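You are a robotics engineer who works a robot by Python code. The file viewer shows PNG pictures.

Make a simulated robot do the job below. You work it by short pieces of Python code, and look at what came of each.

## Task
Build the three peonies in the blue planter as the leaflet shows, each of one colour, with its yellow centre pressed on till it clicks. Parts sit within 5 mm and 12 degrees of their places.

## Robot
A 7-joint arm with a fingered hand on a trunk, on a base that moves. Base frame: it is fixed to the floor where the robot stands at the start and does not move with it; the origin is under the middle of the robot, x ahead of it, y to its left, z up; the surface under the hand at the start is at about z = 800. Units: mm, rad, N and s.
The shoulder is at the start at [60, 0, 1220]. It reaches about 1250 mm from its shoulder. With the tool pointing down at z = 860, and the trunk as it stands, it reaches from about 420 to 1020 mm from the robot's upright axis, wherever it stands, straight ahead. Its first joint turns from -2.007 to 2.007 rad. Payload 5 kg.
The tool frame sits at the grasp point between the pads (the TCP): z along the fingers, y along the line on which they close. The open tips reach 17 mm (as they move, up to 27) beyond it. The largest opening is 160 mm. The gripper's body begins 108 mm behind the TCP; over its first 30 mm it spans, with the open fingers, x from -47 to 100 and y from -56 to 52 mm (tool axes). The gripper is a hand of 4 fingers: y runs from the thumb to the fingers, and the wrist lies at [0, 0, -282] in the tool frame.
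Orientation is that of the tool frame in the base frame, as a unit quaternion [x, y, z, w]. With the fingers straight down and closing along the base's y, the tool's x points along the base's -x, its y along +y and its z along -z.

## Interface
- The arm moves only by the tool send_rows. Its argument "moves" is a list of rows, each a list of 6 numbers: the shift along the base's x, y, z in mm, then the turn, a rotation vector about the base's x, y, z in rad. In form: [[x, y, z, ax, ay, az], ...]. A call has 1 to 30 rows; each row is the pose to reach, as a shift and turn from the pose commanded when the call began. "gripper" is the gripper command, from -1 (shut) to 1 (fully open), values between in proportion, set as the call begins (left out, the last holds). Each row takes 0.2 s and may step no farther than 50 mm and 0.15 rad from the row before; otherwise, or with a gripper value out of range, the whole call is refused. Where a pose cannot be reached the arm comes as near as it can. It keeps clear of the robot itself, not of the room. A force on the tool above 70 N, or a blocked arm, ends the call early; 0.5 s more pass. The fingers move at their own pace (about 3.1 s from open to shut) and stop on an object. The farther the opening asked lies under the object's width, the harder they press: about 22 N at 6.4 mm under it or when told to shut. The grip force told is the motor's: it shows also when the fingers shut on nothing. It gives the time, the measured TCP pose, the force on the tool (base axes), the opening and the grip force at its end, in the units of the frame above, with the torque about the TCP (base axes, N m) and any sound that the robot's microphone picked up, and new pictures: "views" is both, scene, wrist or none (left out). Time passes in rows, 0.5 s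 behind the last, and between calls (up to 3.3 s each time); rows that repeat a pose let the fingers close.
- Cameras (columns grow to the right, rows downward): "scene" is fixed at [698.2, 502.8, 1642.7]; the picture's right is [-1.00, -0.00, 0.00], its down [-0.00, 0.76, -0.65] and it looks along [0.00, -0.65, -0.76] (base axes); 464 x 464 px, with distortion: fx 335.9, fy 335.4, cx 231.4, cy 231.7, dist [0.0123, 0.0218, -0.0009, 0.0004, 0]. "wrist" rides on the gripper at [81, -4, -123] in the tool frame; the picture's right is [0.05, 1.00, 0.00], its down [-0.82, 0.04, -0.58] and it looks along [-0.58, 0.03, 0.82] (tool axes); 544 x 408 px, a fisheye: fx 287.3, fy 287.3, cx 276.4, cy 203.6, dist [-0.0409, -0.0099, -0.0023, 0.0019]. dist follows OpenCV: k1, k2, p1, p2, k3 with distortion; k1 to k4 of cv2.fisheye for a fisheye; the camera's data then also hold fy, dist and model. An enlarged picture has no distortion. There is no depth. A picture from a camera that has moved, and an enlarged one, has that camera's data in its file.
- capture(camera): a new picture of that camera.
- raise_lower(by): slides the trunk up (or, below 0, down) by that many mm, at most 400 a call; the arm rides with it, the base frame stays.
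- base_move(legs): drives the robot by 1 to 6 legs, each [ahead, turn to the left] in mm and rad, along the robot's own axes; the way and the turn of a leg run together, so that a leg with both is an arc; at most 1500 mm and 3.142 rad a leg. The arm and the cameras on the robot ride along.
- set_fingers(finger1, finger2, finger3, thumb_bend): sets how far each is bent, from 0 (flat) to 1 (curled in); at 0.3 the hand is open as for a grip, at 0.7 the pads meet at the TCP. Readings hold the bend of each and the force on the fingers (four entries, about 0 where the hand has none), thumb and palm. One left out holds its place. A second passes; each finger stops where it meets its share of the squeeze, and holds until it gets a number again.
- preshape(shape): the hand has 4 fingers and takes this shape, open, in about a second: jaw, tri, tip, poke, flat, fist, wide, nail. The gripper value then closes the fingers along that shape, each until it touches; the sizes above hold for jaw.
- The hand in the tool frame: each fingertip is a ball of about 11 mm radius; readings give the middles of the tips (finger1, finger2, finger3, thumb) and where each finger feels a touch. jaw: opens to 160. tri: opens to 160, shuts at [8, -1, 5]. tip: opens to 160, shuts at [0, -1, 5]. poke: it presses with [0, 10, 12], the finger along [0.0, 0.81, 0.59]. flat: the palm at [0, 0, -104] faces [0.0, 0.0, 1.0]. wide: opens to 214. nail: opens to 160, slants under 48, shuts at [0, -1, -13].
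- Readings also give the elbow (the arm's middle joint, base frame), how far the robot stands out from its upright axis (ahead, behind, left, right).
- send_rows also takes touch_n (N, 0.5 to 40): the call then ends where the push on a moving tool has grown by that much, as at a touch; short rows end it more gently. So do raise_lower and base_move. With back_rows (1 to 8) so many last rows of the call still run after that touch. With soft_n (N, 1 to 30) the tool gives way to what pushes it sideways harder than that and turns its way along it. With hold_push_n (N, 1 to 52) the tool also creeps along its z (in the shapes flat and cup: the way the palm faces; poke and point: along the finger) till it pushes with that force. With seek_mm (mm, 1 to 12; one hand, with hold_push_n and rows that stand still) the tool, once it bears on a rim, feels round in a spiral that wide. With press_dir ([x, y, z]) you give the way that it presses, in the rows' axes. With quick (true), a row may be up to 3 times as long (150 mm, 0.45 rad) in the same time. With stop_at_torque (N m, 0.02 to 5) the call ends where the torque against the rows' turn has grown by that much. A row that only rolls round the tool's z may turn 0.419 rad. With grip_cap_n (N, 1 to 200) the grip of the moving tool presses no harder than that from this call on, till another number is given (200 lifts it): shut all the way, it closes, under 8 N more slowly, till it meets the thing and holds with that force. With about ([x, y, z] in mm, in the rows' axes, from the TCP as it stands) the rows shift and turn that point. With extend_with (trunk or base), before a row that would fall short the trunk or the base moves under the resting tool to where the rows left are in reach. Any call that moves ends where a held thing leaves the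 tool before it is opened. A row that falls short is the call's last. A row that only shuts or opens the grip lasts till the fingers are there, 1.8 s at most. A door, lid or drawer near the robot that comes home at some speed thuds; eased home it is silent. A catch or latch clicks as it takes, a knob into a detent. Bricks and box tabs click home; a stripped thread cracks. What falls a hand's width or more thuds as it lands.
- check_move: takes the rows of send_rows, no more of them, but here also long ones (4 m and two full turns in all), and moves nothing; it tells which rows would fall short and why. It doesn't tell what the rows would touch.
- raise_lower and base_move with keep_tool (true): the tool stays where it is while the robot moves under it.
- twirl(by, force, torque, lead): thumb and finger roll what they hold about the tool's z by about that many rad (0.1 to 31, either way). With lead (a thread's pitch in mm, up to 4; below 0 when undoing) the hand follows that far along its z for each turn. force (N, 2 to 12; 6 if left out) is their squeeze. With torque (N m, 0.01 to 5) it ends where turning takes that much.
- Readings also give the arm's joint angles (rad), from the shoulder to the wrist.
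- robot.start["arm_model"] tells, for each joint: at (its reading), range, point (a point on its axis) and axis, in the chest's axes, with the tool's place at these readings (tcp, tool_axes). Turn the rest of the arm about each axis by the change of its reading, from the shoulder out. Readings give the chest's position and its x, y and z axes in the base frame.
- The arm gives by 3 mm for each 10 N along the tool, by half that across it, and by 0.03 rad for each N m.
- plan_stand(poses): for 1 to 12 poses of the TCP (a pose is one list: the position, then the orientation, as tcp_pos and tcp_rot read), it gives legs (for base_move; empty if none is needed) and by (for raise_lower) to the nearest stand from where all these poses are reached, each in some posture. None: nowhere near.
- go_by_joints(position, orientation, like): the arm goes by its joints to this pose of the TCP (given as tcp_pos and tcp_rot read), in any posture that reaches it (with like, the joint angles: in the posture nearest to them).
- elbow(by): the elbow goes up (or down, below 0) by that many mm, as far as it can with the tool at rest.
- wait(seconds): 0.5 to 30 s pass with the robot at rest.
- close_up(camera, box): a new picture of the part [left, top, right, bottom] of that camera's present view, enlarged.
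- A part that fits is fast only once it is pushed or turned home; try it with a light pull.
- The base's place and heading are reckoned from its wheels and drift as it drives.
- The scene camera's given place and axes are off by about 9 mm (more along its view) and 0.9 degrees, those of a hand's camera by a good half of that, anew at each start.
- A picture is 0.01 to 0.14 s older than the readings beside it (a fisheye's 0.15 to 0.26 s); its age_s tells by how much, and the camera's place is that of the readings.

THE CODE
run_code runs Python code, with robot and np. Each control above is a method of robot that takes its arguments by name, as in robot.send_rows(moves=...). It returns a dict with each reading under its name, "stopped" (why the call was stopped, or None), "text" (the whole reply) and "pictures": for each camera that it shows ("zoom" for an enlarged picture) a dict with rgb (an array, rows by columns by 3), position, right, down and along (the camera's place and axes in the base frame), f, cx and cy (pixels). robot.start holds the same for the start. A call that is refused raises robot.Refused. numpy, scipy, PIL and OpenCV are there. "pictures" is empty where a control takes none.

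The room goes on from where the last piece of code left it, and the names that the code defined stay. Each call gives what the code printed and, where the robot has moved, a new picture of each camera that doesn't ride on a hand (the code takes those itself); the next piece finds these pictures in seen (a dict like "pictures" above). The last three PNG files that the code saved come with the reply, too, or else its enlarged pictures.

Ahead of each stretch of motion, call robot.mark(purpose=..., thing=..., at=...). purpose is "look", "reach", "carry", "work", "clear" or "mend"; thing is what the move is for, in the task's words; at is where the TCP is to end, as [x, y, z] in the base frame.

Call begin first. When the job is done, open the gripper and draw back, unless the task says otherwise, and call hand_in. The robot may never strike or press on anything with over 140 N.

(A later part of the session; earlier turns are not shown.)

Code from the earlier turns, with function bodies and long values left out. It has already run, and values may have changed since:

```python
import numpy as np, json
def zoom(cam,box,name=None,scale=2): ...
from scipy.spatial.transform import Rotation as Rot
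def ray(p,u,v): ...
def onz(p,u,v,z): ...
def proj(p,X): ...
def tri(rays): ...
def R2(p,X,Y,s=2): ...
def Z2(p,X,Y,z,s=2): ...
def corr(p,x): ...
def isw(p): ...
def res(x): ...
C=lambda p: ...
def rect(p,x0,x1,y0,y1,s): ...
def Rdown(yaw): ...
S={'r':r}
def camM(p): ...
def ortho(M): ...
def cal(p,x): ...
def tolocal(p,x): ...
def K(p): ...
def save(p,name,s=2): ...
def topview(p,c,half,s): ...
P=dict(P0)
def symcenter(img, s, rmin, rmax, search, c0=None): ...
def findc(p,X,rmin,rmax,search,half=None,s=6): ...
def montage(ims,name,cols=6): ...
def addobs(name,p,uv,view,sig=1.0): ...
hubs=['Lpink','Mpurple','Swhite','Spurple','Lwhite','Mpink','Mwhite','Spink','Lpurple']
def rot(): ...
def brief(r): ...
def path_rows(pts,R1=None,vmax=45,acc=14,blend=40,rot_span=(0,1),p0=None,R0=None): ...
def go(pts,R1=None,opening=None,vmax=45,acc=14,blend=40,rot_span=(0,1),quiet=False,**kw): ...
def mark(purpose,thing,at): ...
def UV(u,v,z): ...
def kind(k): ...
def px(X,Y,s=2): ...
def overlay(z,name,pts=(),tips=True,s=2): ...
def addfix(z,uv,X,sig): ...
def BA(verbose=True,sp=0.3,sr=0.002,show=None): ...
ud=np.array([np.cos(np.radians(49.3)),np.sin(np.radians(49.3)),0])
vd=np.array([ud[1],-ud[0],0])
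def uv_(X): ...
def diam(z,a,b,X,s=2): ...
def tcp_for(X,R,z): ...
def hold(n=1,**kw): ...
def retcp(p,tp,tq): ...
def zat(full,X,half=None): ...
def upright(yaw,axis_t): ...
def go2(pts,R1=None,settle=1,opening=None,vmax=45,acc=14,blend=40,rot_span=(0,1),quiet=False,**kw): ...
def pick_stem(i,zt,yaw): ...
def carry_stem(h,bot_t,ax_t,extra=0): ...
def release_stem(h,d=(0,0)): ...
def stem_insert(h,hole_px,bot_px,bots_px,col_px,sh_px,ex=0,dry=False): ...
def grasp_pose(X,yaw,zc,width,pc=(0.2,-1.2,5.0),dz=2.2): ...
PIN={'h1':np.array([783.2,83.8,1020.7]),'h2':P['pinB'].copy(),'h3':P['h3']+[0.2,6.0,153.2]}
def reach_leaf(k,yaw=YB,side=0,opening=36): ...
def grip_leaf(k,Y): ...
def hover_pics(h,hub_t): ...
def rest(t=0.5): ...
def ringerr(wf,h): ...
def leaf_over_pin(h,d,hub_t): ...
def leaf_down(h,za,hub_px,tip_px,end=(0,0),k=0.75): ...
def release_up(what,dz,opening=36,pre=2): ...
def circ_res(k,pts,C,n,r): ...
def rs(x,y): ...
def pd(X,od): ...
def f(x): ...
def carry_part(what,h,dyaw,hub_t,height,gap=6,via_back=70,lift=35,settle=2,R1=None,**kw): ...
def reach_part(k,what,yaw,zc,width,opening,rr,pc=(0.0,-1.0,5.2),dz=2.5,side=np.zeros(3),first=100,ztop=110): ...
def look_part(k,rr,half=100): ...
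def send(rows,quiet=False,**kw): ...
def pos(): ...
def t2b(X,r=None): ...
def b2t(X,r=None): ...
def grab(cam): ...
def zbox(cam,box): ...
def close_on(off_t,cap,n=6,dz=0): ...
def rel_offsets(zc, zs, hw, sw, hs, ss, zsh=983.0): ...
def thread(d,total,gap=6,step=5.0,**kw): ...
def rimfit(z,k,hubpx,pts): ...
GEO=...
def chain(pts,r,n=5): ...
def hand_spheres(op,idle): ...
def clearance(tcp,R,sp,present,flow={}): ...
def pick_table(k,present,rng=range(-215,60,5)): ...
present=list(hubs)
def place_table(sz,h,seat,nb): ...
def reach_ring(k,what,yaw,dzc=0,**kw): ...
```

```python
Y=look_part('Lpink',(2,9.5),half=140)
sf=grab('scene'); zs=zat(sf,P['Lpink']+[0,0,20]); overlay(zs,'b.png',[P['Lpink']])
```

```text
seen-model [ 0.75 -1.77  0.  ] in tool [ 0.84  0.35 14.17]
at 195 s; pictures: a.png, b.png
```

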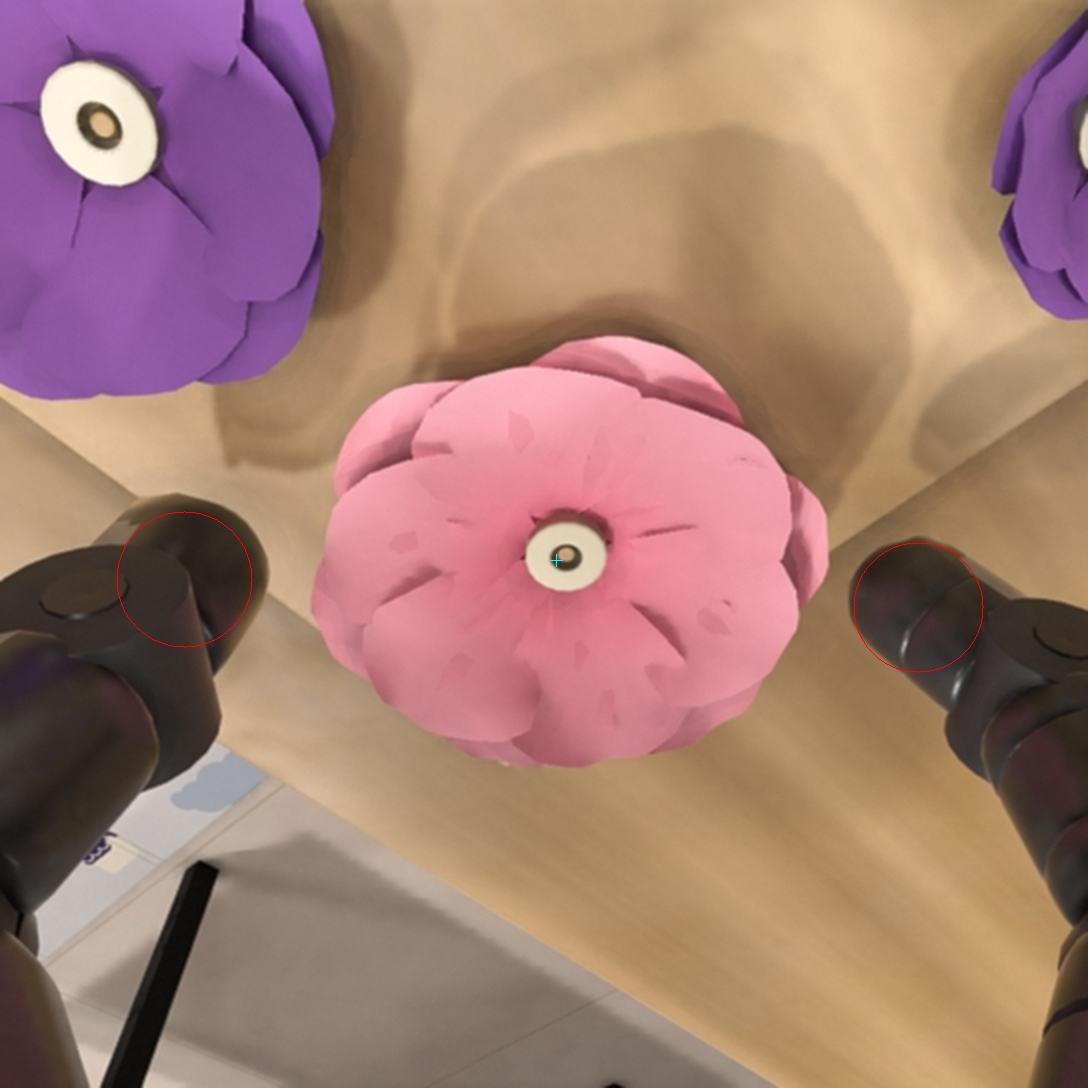

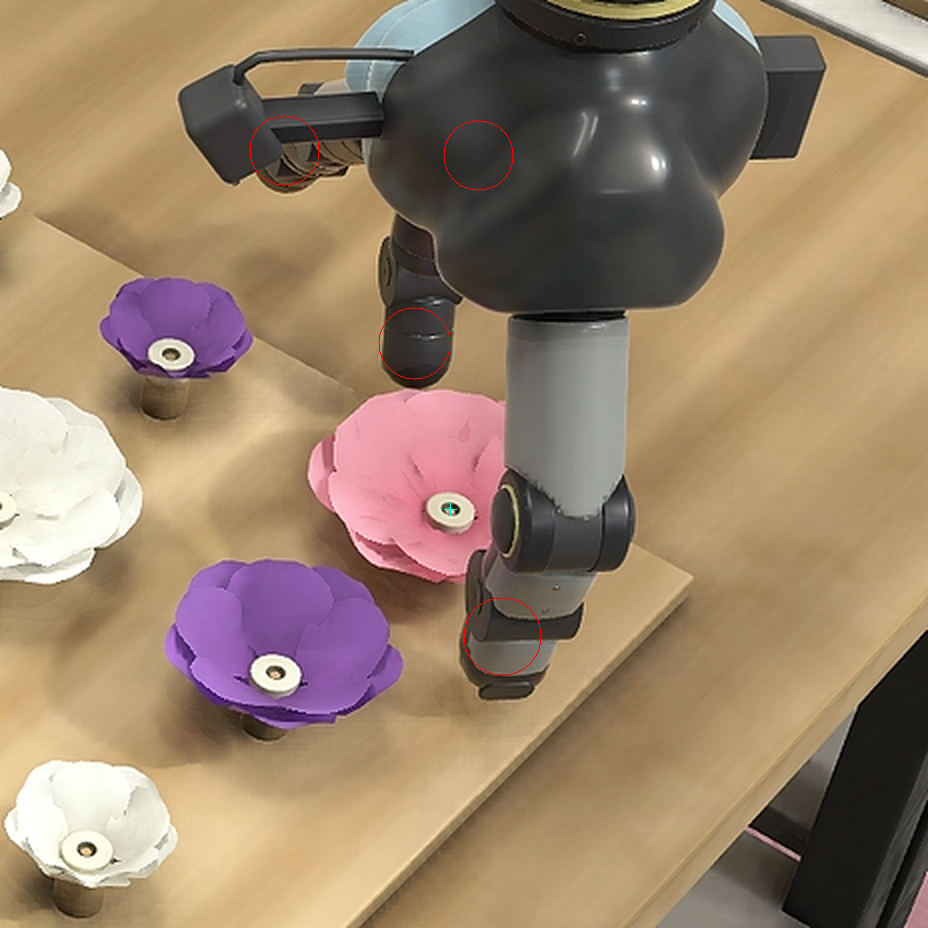

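```python
def grip_ring(k,Y,cap=3,n=6,dz=0):
    off=b2t(Y)-np.array([0,-0.7,0]); assert np.abs(off[:2]).max()<4.5
    r=close_on(off*0.85,cap,n=n,dz=dz)
    wf=grab('wrist'); uv,Y2,vis=findc(zat(wf,P[k]),Y,2,9.5,4); ht=b2t(Y2); print('hub in tool',ht,'moved',Y2-Y)
    z=zat(wf,P[k],130 if k[0]=='L' else 100); overlay(z,'a.png',[Y2]); return ht
hub_t=grip_ring('Lpink',Y)
```

```text
clock:197.1 | tcp_pos:[425.5, -330.0, 842.7] | tcp_rot:[0.999, 0.036, 0.001, 0.013] | contact_force:[-0.5, -0.3, 0.0] | wrist_torque:[0.0, 0.0, -0.01] | gripper_width:81.2 | gripper_force:2.9 | finger forces:[0.0, 2.7, 0.1, 0.0, 2.5, 0.1] | fingertips:[[30.2, 110.0, -4.0], [0.3, 49.9, 6.6], [-30.5, 113.2, -5.6], [-0.2, -54.5, 3.8]]
   >> None ['mean force: [0.06, -0.36, 0.01]', 'touch: [-, [0.8, 42.0, 4.1], -, [0.8, -43.0, 3.1]]', "joints allow a turn about the tool's z of: [4.014, -3.84]"]
   est [ 425.49 -329.49  842.8 ]
hub in tool [ 0.08 -1.24 14.09] moved [-0.09  0.47  0.  ]
at 197 s; pictures: scene, a.png
```

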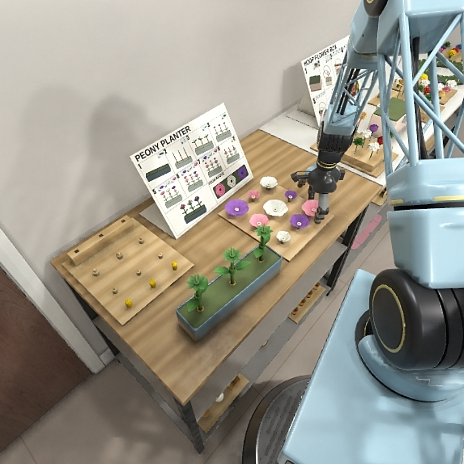

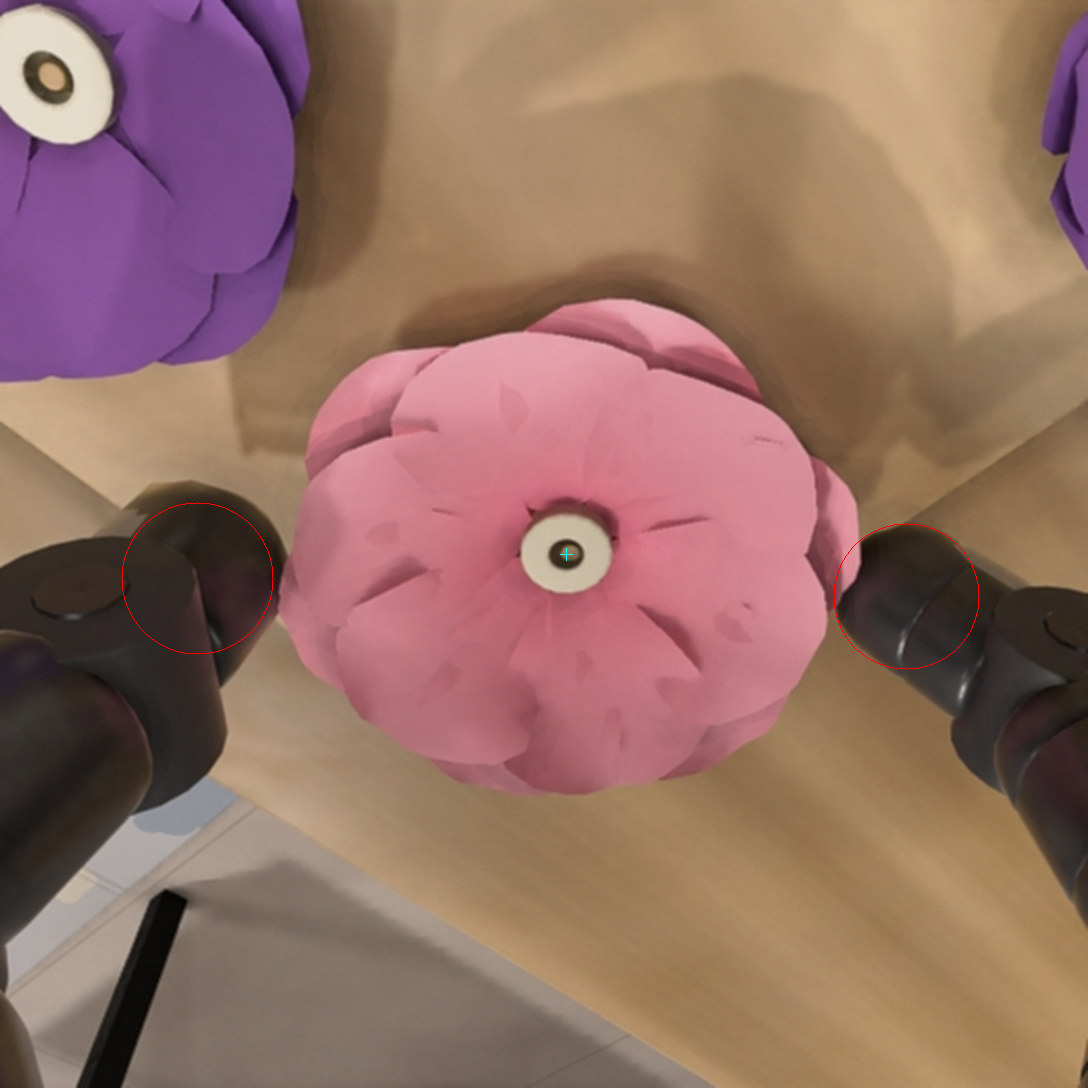

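```python
present=[k for k in hubs if k!='Lpink']; FL={'h1':27,'h2':27,'h3':27}
def check_rows(rows,op,idle,skip_flow=None,skip=None,carried=None,zskip=0):
    p0,R0=pos(),rot(); worst=(99,None,None); sp=hand_spheres(op,idle)
    if carried is not None:
        rad,ht=carried; th=np.linspace(0,2*np.pi,16,endpoint=False)
        sp=np.vstack([sp,[[ht[0]+(rad-6)*np.cos(a),ht[1]+(rad-6)*np.sin(a),ht[2]-8,7] for a in th],[[ht[0],ht[1],ht[2],9]]])
    A=np.vstack([np.zeros(6),rows])
    for i in range(len(rows)):
        for t in(.5,1):
            a=A[i]*(1-t)+A[i+1]*t; tcp=p0+a[:3]; R=Rot.from_rotvec(a[3:])*R0
            fl={h:r_ for h,r_ in FL.items() if not(h==skip_flow and np.linalg.norm((tcp-P[h])[:2])<12)}
            pr=[k for k in present if k!=skip]
            c,n=clearance(tcp,R,sp,pr,fl)
            if n.startswith('peg') and carried is not None: continue
            if n=='peg'+str(skip): continue
            if c<worst[0]: worst=(round(c,1),n,i)
    return worst
def carry_ring(what,h,dyaw,hub_t,sz,height=8,gap=6,**kw):
    R1=Rot.from_euler('z',dyaw,degrees=True)*rot()
    t=PIN[h]+[0,0,gap+height]-R1.apply(hub_t); p=pos()
    dirn=t-p; dirn[2]=0; L=np.linalg.norm(dirn); dirn/=L
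    zc=t[2]+30; s1=np.clip(np.linalg.norm((P['h3']-p)[:2])-175,0,L*0.5)
    a=p+dirn*s1; a[2]=zc; b=t.copy(); b[2]=zc
    pts=[p+[0,0,95],a,b,t]
    rows=path_rows(pts,R1,42,9,[50,70,28],(0.15,0.88))
    rows=[[0,0,2.5,0,0,0]]+rows; rows=(rows+[rows[-1]]*2)[:30]
    w_=check_rows(rows,GEO[sz]['w'],1,skip_flow=h,carried=(GEO[sz]['r'],hub_t)); print(len(rows),'rows, clearance',w_)
    assert w_[0]>2.5
    mark('carry',what,t)
    return send(rows,**kw)
r=carry_ring('large pink ring onto the left pin','h1',56,hub_t,'L',grip_cap_n=4)
```

```text
24 rows, clearance (np.float64(22.7), 'flh1', 19)
clock:202.0 | tcp_pos:[784.2, 85.2, 1047.7] | tcp_rot:[0.866, 0.501, 0.01, 0.011] | contact_force:[-1.3, 0.0, 0.2] | wrist_torque:[0.0, -0.03, 0.0] | gripper_width:80.6 | gripper_force:3.9 | finger forces:[0.0, 3.4, 0.0, 0.1, 3.5, 0.1] | fingertips:[[30.8, 106.0, -1.4], [-0.8, 48.8, 5.5], [-29.9, 105.1, -1.0], [-0.8, -54.1, 4.7]]
   >> None ['mean force: [0.62, -0.19, -0.59]', 'touch: [-, [1.6, 40.9, 3.0], -, [2.4, -43.8, 2.6]]', "joints allow a turn about the tool's z of: [4.189, -4.189]"]
   est [ 783.99   83.86 1048.48]
at 202 s; pictures: scene
```

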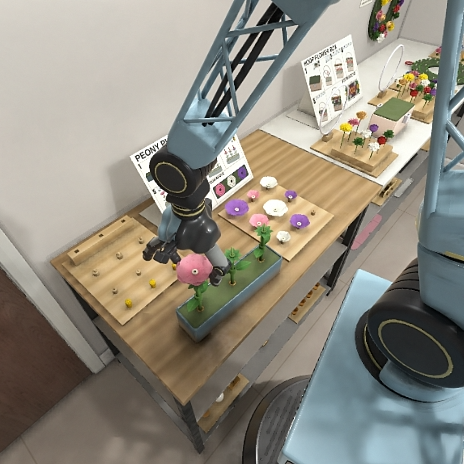

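```python
def ring_pics(h,hub_t):
    wf=grab('wrist'); sf=grab('scene')
    st=[PIN[h]+[0,0,-zz] for zz in (0,89,153.3)]
    za=zat(wf,t2b(hub_t)-[0,0,25],130); overlay(za,'a.png',st+[t2b(hub_t)],tips=False)
    zs=zat(sf,PIN[h]-[0,0,10]); overlay(zs,'b.png',st+[t2b(hub_t)],tips=False)
    return wf,sf,za,zs
wf,sf,za,zs=ring_pics('h1',hub_t); save(wf,'w.png')
```

```text
at 202 s; pictures: a.png, b.png, w.png
```

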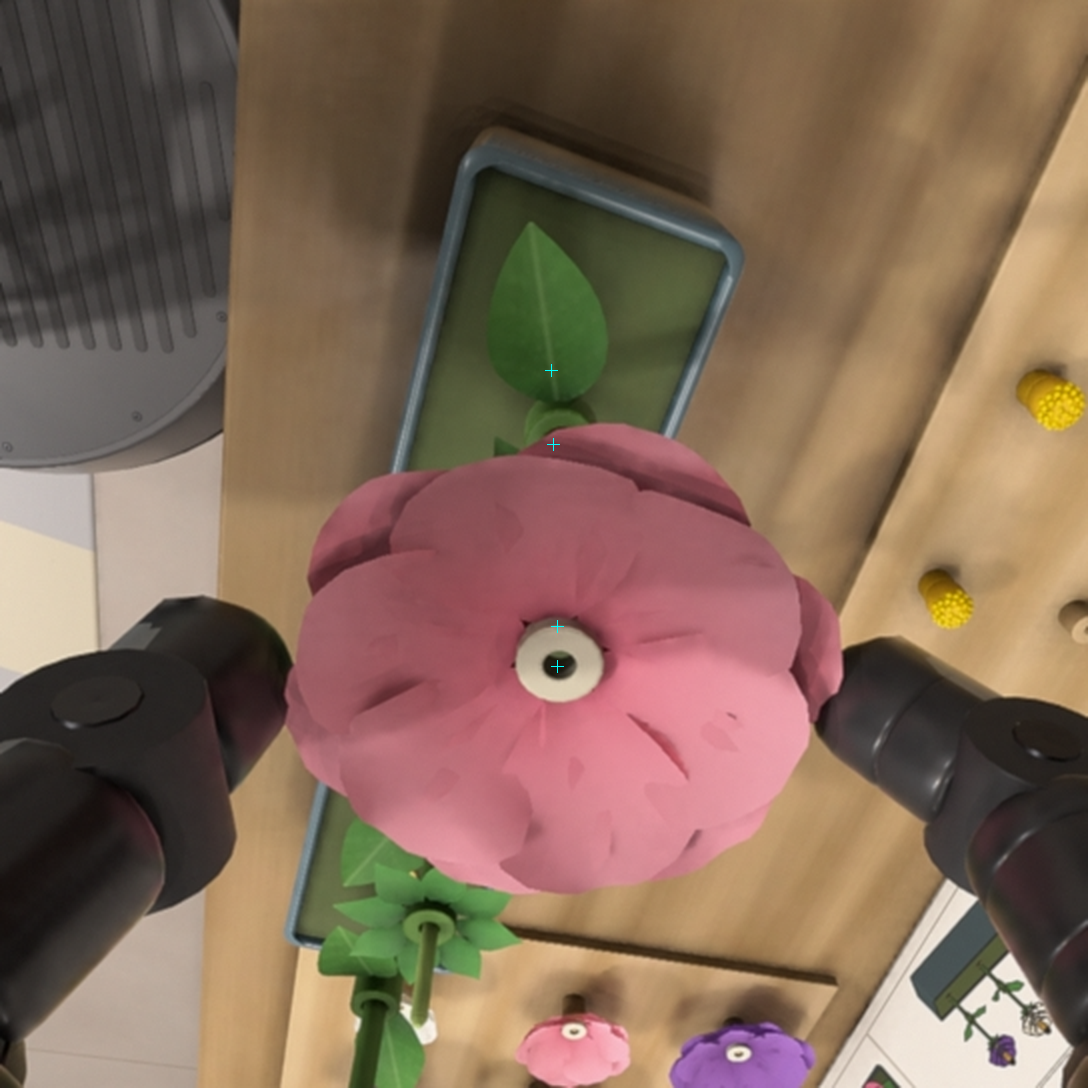

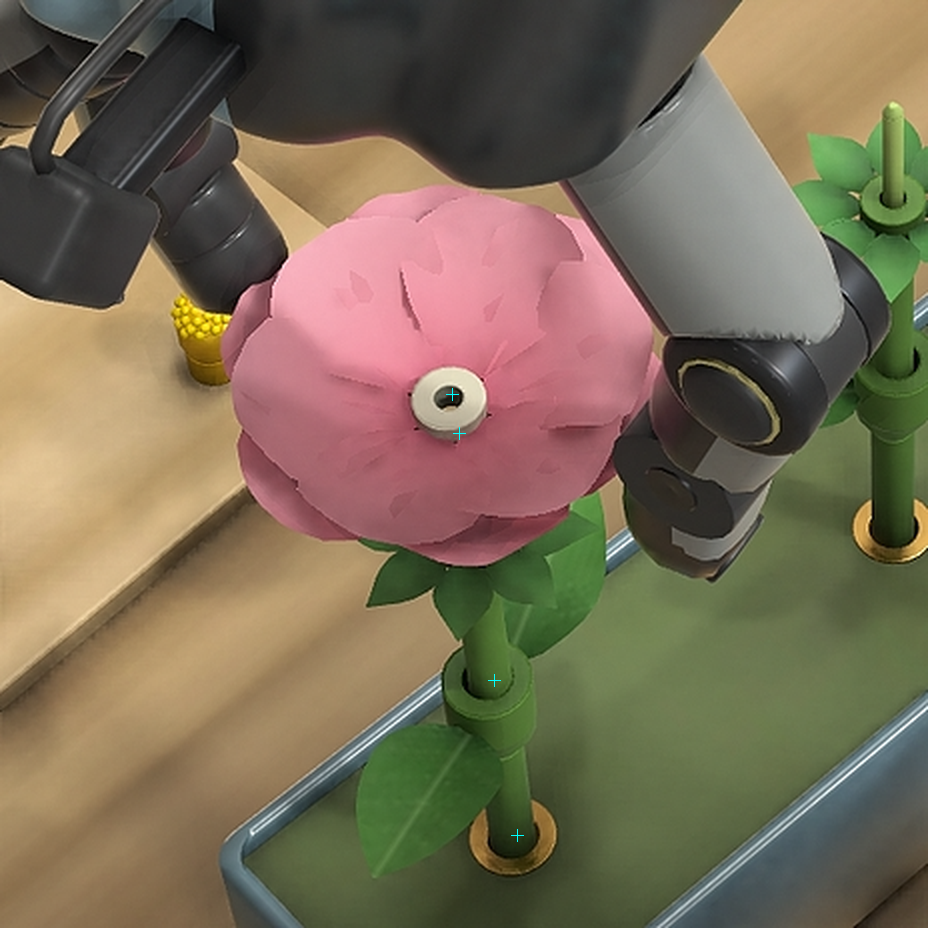

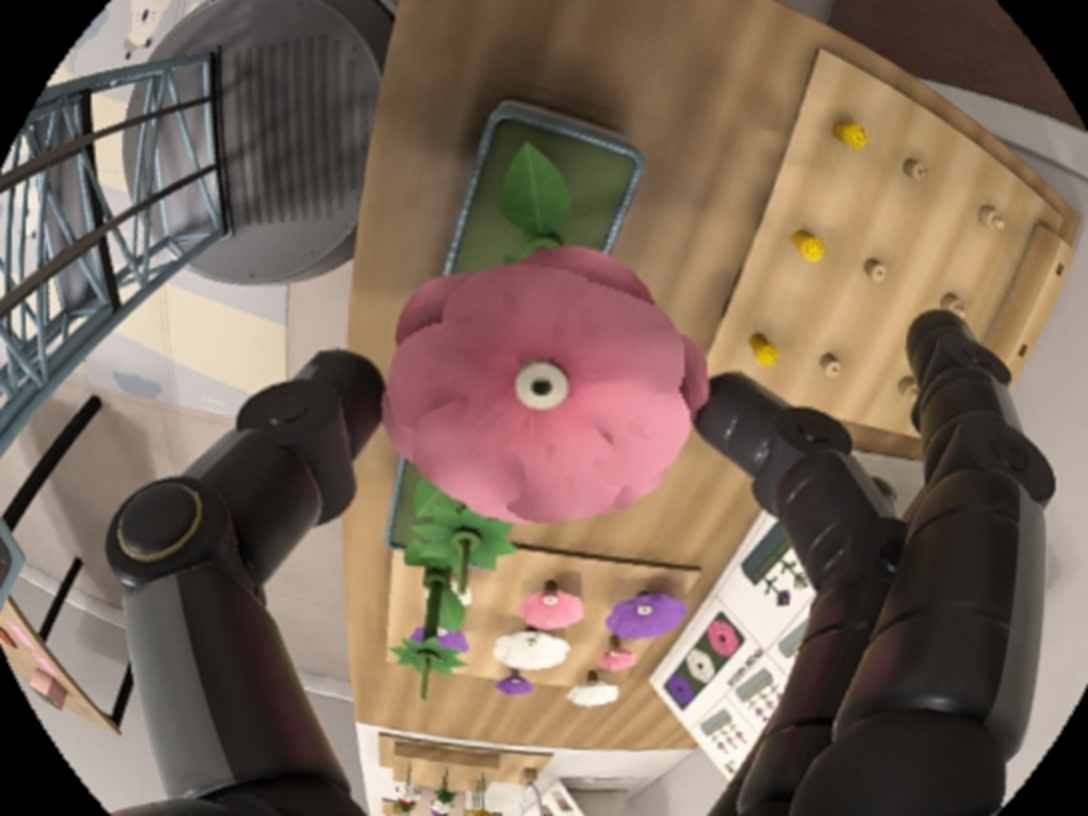

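```python
print(pos(), hub_t, PIN, GEO, present, FL)
```

```text
[ 783.99   83.86 1048.48] [ 0.08 -1.24 14.09] {'h1': array([ 783.2,   83.8, 1020.7]), 'h2': array([ 702.48,    1.56, 1020.46]), 'h3': array([ 620.84,  -78.98, 1020.59])} {'L': {'r': 42.7, 'zr': 9.3, 'top': 13, 'op': 98, 'w': 80}, 'M': {'r': 33.4, 'zr': 13.8, 'top': 17, 'op': 78, 'w': 61}, 'S': {'r': 23.4, 'zr': 11.8, 'top': 14, 'op': 58, 'w': 43}} ['Mpurple', 'Swhite', 'Spurple', 'Lwhite', 'Mpink', 'Mwhite', 'Spink', 'Lpurple'] {'h1': 27, 'h2': 27, 'h3': 27}
at 202 s; pictures: none, as the robot has not moved
```

```python
out=ring_pics('h1',hub_t)
print(type(out))
```

```text
<class 'tuple'>
at 202 s; pictures: a.png, b.png
```

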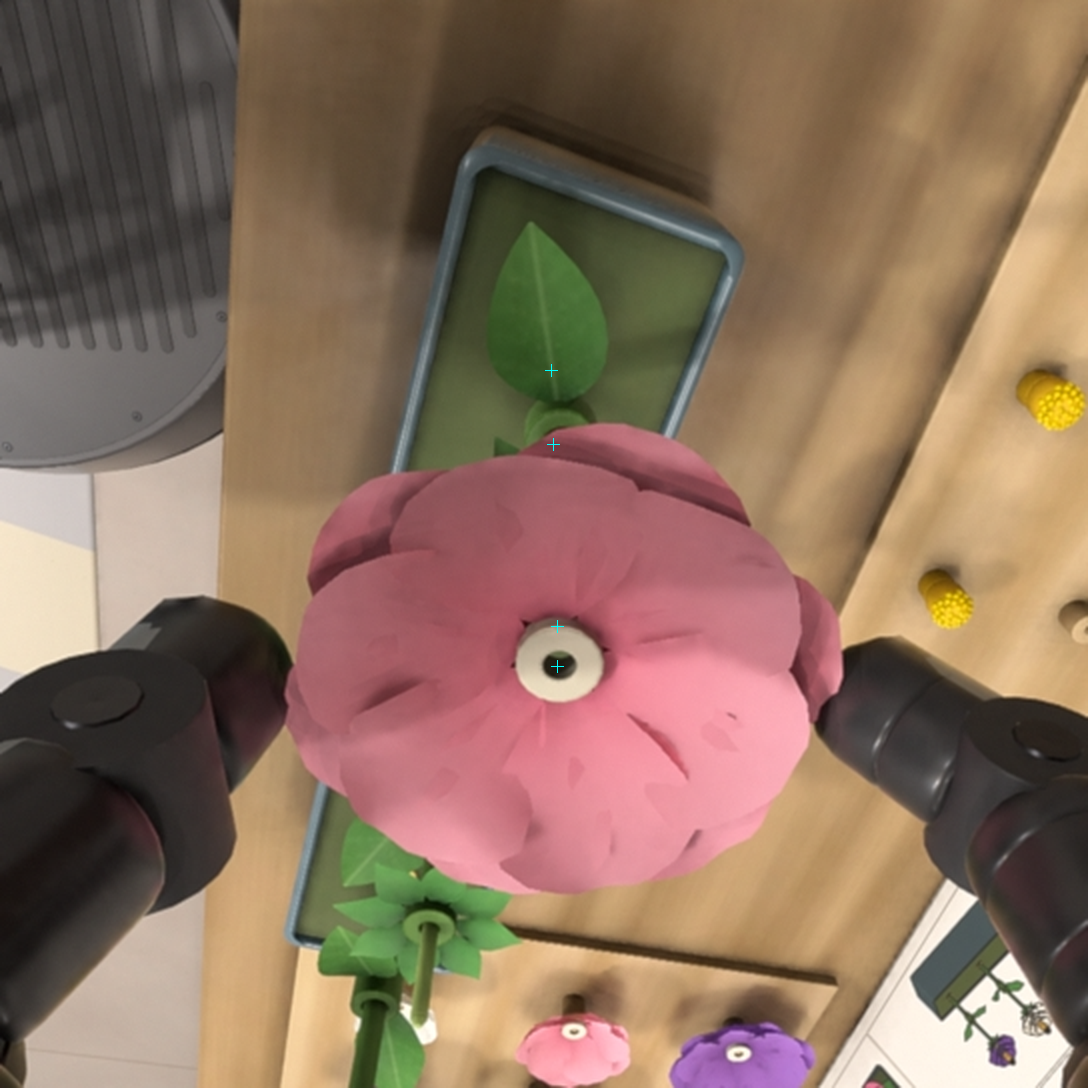

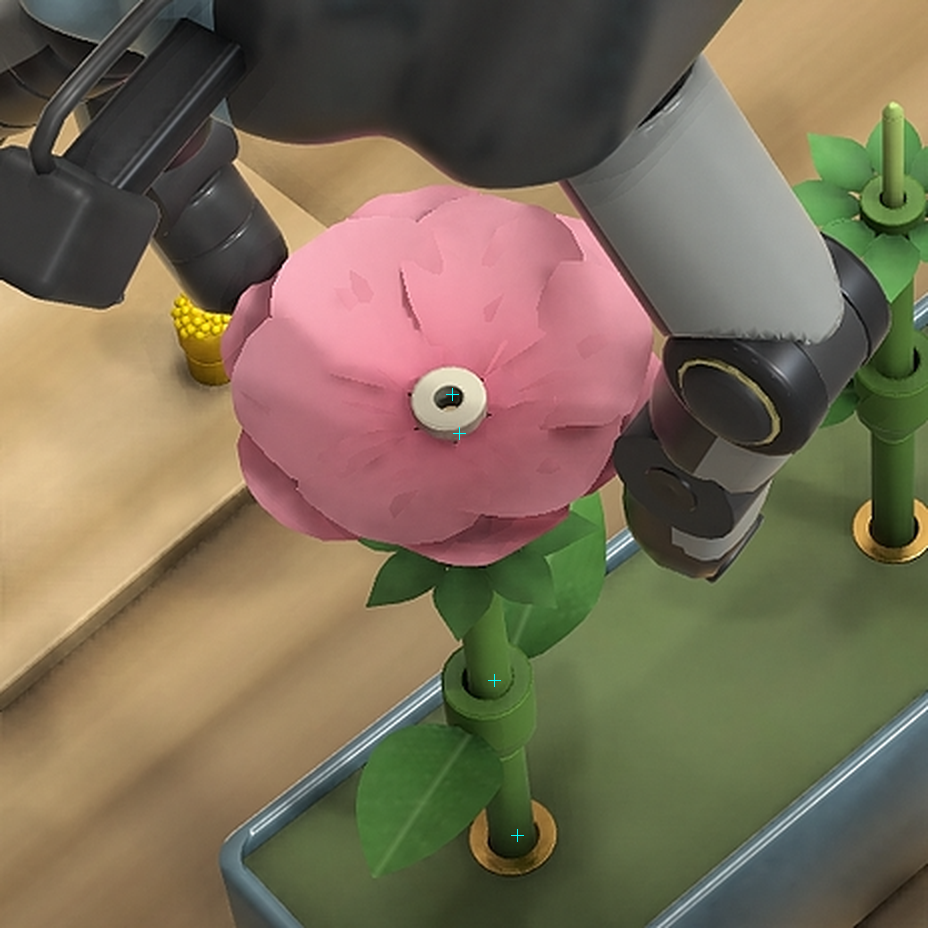

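```python
wf,sf,za,zs=out
z=t2b(hub_t)[2]
print('hub scene',Z2(K(zs),449,398,z),'hub wrist',Z2(K(za),559,664,z),'model',t2b(hub_t))
print(tri([R2(K(zs),449,398),R2(K(za),559,664)]))
print('leafhub scene',Z2(K(zs),489,680,931.6),'ring',Z2(K(zs),513,837,867.4))
print('h2 tip scene',Z2(K(zs),893,104,1020.5), 'h2 ring', Z2(K(zs),892,529,867.4))
print('h2 tip wrist', Z2(K(za),420,1020,1019))
print(rot().as_matrix().round(3), S['r']['opening'] if 'opening' in S['r'] else S['r'].keys())
```

```text
hub scene [ 783.84   85.43 1034.36] hub wrist [ 783.79   84.7  1034.36] model [ 783.36   84.42 1034.36]
(array([ 783.83,   84.89, 1034.11]), [0.2998486200357482, 0.2998486200357896])
leafhub scene [784.34  83.76 931.6 ] ring [783.96  84.24 867.4 ]
h2 tip scene [ 702.38    1.52 1020.5 ] h2 ring [702.74   3.14 867.4 ]
h2 tip wrist [ 702.61    0.42 1019.  ]
[[ 0.5   0.87  0.03]
 [ 0.87 -0.5  -0.01]
 [ 0.01  0.03 -1.  ]] dict_keys(['stopped', 'text', 'clock', 'tcp_pos', 'tcp_rot', 'contact_force', 'mean force', 'wrist_torque', 'gripper_width', 'gripper_force', 'shape', 'bend', 'finger forces', 'fingertips', 'touch', 'joint angles', 'elbow', "joints allow a turn about the tool's z of", 'trunk travel left (down, up)', 'robot x, y, heading', 'stands out', 'chest position', 'chest axes', 'pictures'])
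at 202 s; pictures: none, as the robot has not moved
```

```python
mark('carry','large pink petal ring',pos()+[0,-0.7,-33])
r=thread((0,-0.7),18)
print(r['contact_force'],r['finger forces'])
out=ring_pics('h1',hub_t)
```

```text
clock:204.2 | tcp_pos:[782.8, 83.5, 1029.0] | tcp_rot:[0.866, 0.501, 0.01, 0.011] | contact_force:[0.0, 0.0, -0.6] | wrist_torque:[0.0, 0.01, 0.0] | gripper_width:80.6 | gripper_force:4.2 | finger forces:[0.0, 3.4, 0.0, 0.0, 3.5, 0.0] | fingertips:[[30.8, 106.0, -1.4], [-0.8, 48.8, 5.5], [-29.9, 105.1, -1.0], [-0.8, -54.1, 4.7]]
   >> None ['touch: [-, [1.8, 42.9, 2.8], -, [2.3, -42.8, 3.6]]', "joints allow a turn about the tool's z of: [4.189, -4.189]"]
   est [ 783.64   83.26 1030.04]
[0.0, 0.0, -0.6] [0.0, 3.4, 0.0, 0.0, 3.5, 0.0]
at 204 s; pictures: scene, a.png, b.png
```

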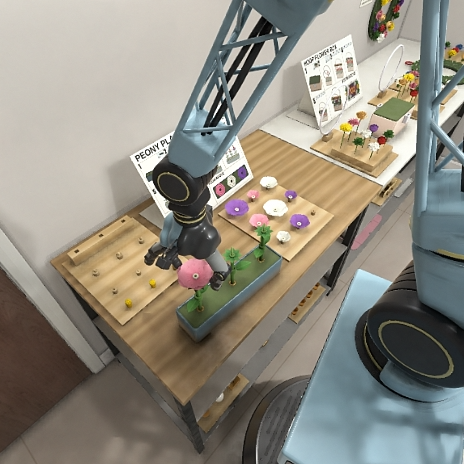

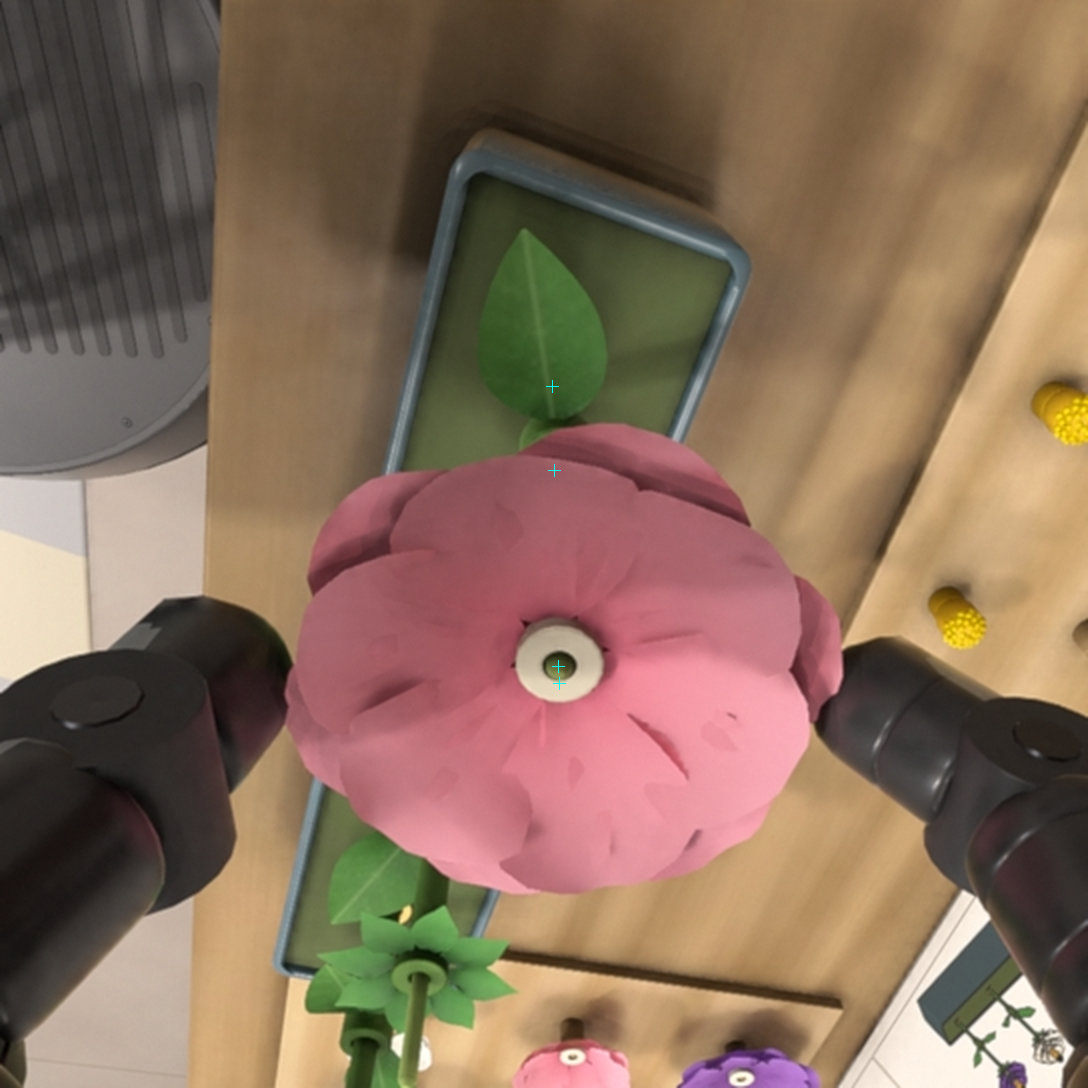

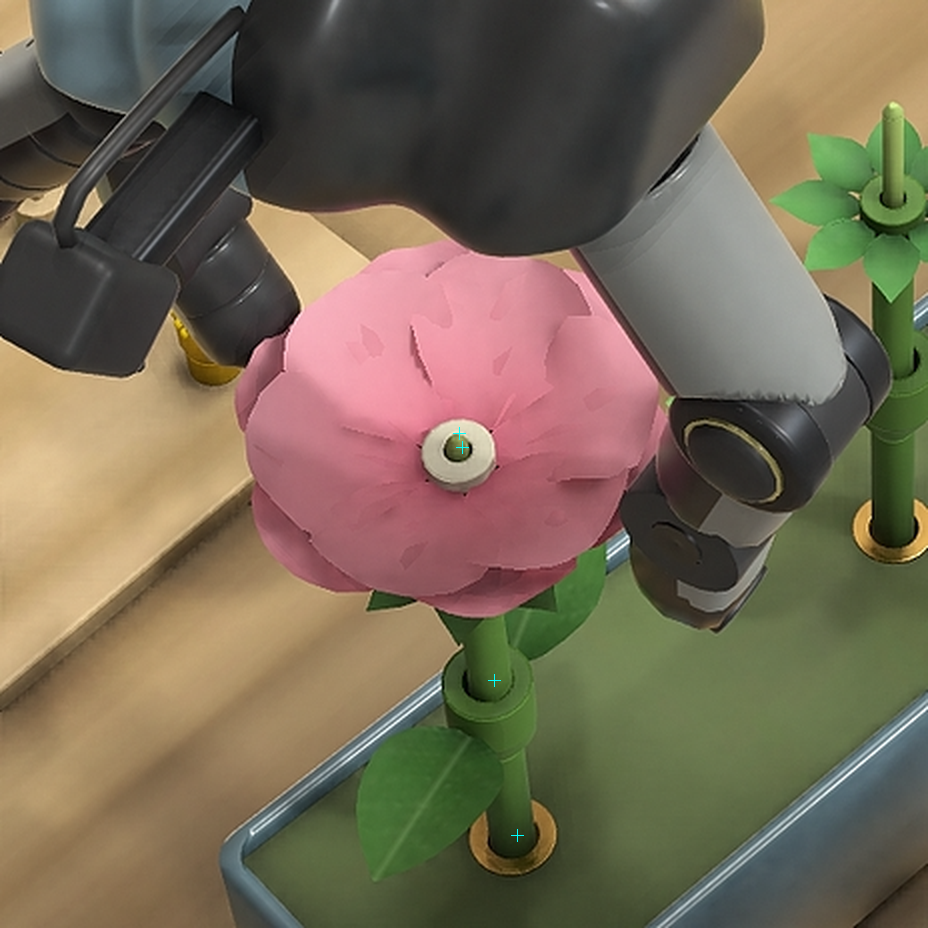

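```python
def lower(total,d=(0,0),**kw):
    rows=path_rows([pos()+[d[0],d[1],-total]],None,vmax=5,acc=2.2)
    return send(rows,**kw)
print(t2b(hub_t))
r=lower(t2b(hub_t)[2]-1000.3)
print(r['contact_force'],r['finger forces'])
out=ring_pics('h1',hub_t)
wf,sf,za,zs=out
uv,Y,vis=findc(zat(wf,t2b(hub_t)),t2b(hub_t),2,9.5,4); print(b2t(Y))
```

```text
[ 783.     83.82 1015.92]
clock:205.7 | tcp_pos:[784.0, 84.1, 1014.2] | tcp_rot:[0.866, 0.501, 0.01, 0.011] | contact_force:[0.1, -0.6, -0.2] | wrist_torque:[-0.04, -0.05, 0.03] | gripper_width:80.5 | gripper_force:3.9 | finger forces:[0.1, 3.4, 0.0, 0.0, 3.5, 0.0] | fingertips:[[30.8, 106.0, -1.4], [-0.8, 48.8, 5.5], [-29.9, 105.1, -1.0], [-0.8, -54.1, 4.7]]
   >> None ['touch: [-, [1.2, 42.1, 3.6], -, [2.7, -44.7, 3.2]]', "joints allow a turn about the tool's z of: [4.189, -4.189]"]
   est [ 783.75   83.51 1014.35]
[0.1, -0.6, -0.2] [0.1, 3.4, 0.0, 0.0, 3.5, 0.0]
[ 0.21 -0.91 14.1 ]
at 206 s; pictures: scene, a.png, b.png
```

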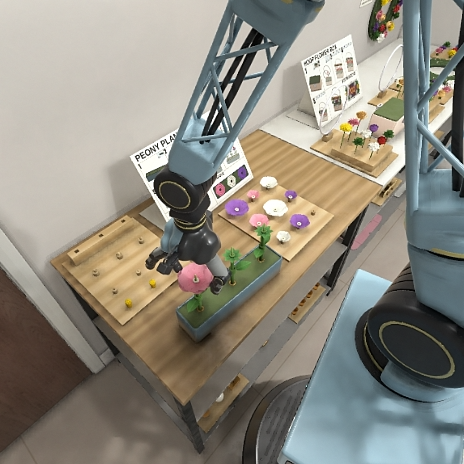

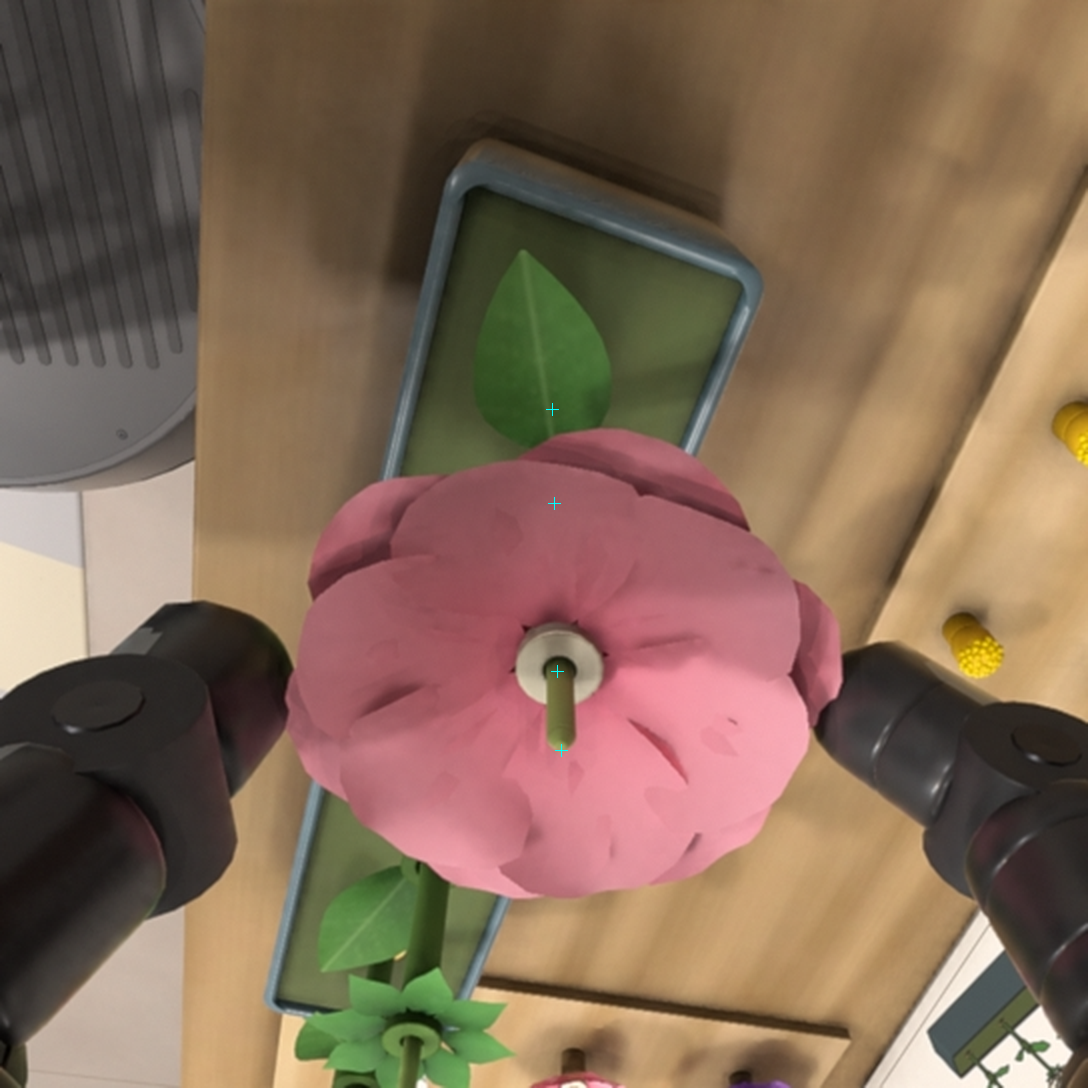

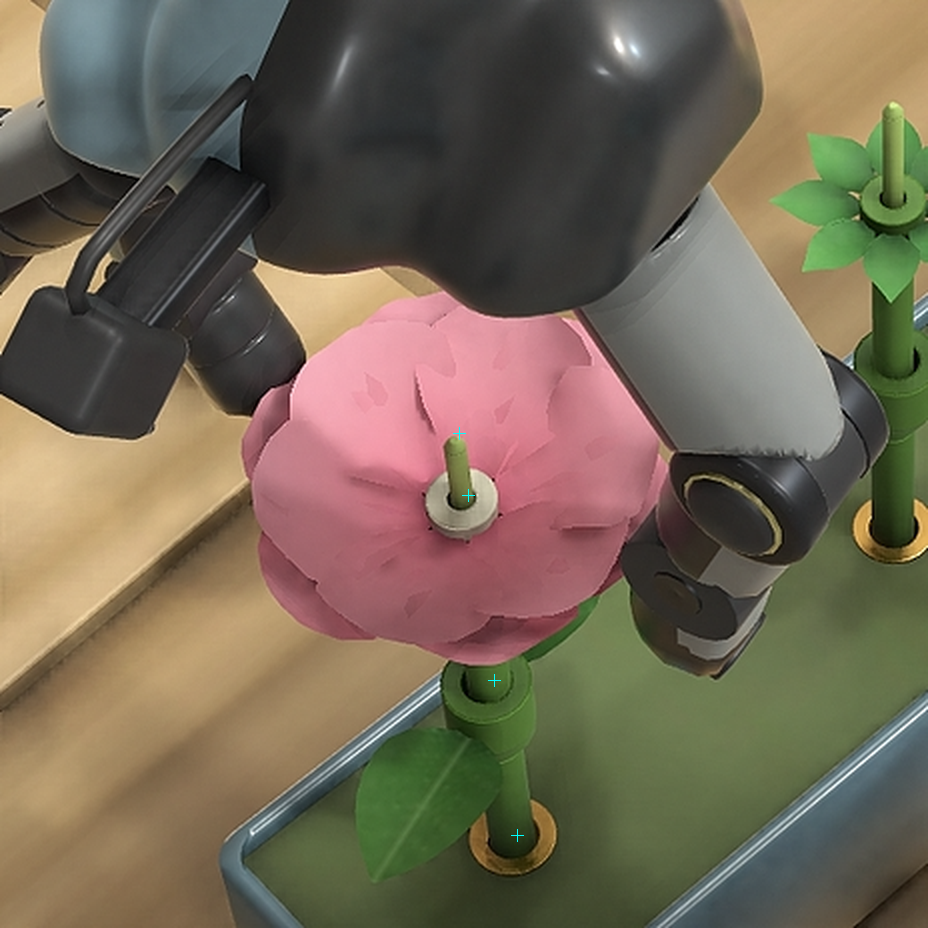

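```python
r=release_up('large pink petal ring',58,opening=98)
FL['h1']=43
def plan_reach(k,yaw,dzc=0,ztop=120,over=150,op=None):
    G=GEO[k[0]]; op=op or G['op']
    g,Rg=grasp_pose(P[k],yaw,P[k][2]+G['zr']+dzc,G['w'],pc=(0.0,-1.0,5.2),dz=2.5)
    p=pos(); dirn=g-p; dirn[2]=0; L=np.linalg.norm(dirn); dirn/=L
    rows=path_rows([p+min(over,L*0.6)*dirn+[0,0,6],g+[0,0,ztop],g+[0,0,40],g],Rg,42,10,[55,55,20],(0.0,0.68))
    rows=(rows+[rows[-1]]*2)[:30]
    return rows,g,Rg,op
for over in (100,150,200):
    rows,g,Rg,op=plan_reach('Lpurple',-5,over=over)
    print(over,len(rows),check_rows(rows[:-6],op,0,skip='Lpurple'),check_rows(rows,op,0,skip='Lpurple'),check_rows(rows,op,1,skip='Lpurple'))
print(robot.check_move(moves=rows)['text'])
sf=grab('scene'); zs=zat(sf,PIN['h1']-[0,0,10]); overlay(zs,'b.png',[PIN['h1'],PIN['h1']-[0,0,22]],tips=False)
wf=grab('wrist'); za=zat(wf,PIN['h1']-[0,0,20],90); overlay(za,'a.png',[PIN['h1'],PIN['h1']-[0,0,22]],tips=False)
```

```text
clock:208.4 | tcp_pos:[784.4, 82.7, 1071.6] | tcp_rot:[0.865, 0.501, 0.011, 0.011] | contact_force:[0.3, 0.4, 1.2] | wrist_torque:[-0.02, -0.03, -0.04] | gripper_width:98.4 | gripper_force:0.2 | finger forces:[0.0, 0.0, 0.0, 0.0, 0.0, 0.1] | fingertips:[[29.8, 125.2, -15.2], [0.9, 58.9, 5.6], [-30.2, 125.4, -15.2], [0.4, -62.2, 3.5]]
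   >> None ["joints allow a turn about the tool's z of: [3.142, -4.189]"]
   est [ 783.94   83.27 1072.13]
100 27 (np.float64(21.8), 'flh2', 5) (np.float64(16.6), 'Spink', 24) (np.float64(16.6), 'Spink', 24)
150 27 (np.float64(25.6), 'flh2', 4) (np.float64(16.6), 'Spink', 24) (np.float64(16.6), 'Spink', 24)
200 27 (np.float64(24.9), 'flh2', 4) (np.float64(16.6), 'Spink', 24) (np.float64(16.6), 'Spink', 24)
every row is in reach
fingertips at the last pose, as now bent (base frame): [[674.0, -198.0, 862.0], [698.0, -265.0, 839.0], [734.0, -203.0, 862.0], [688.0, -386.0, 839.0]]
at 208 s; pictures: scene, b.png, a.png
```

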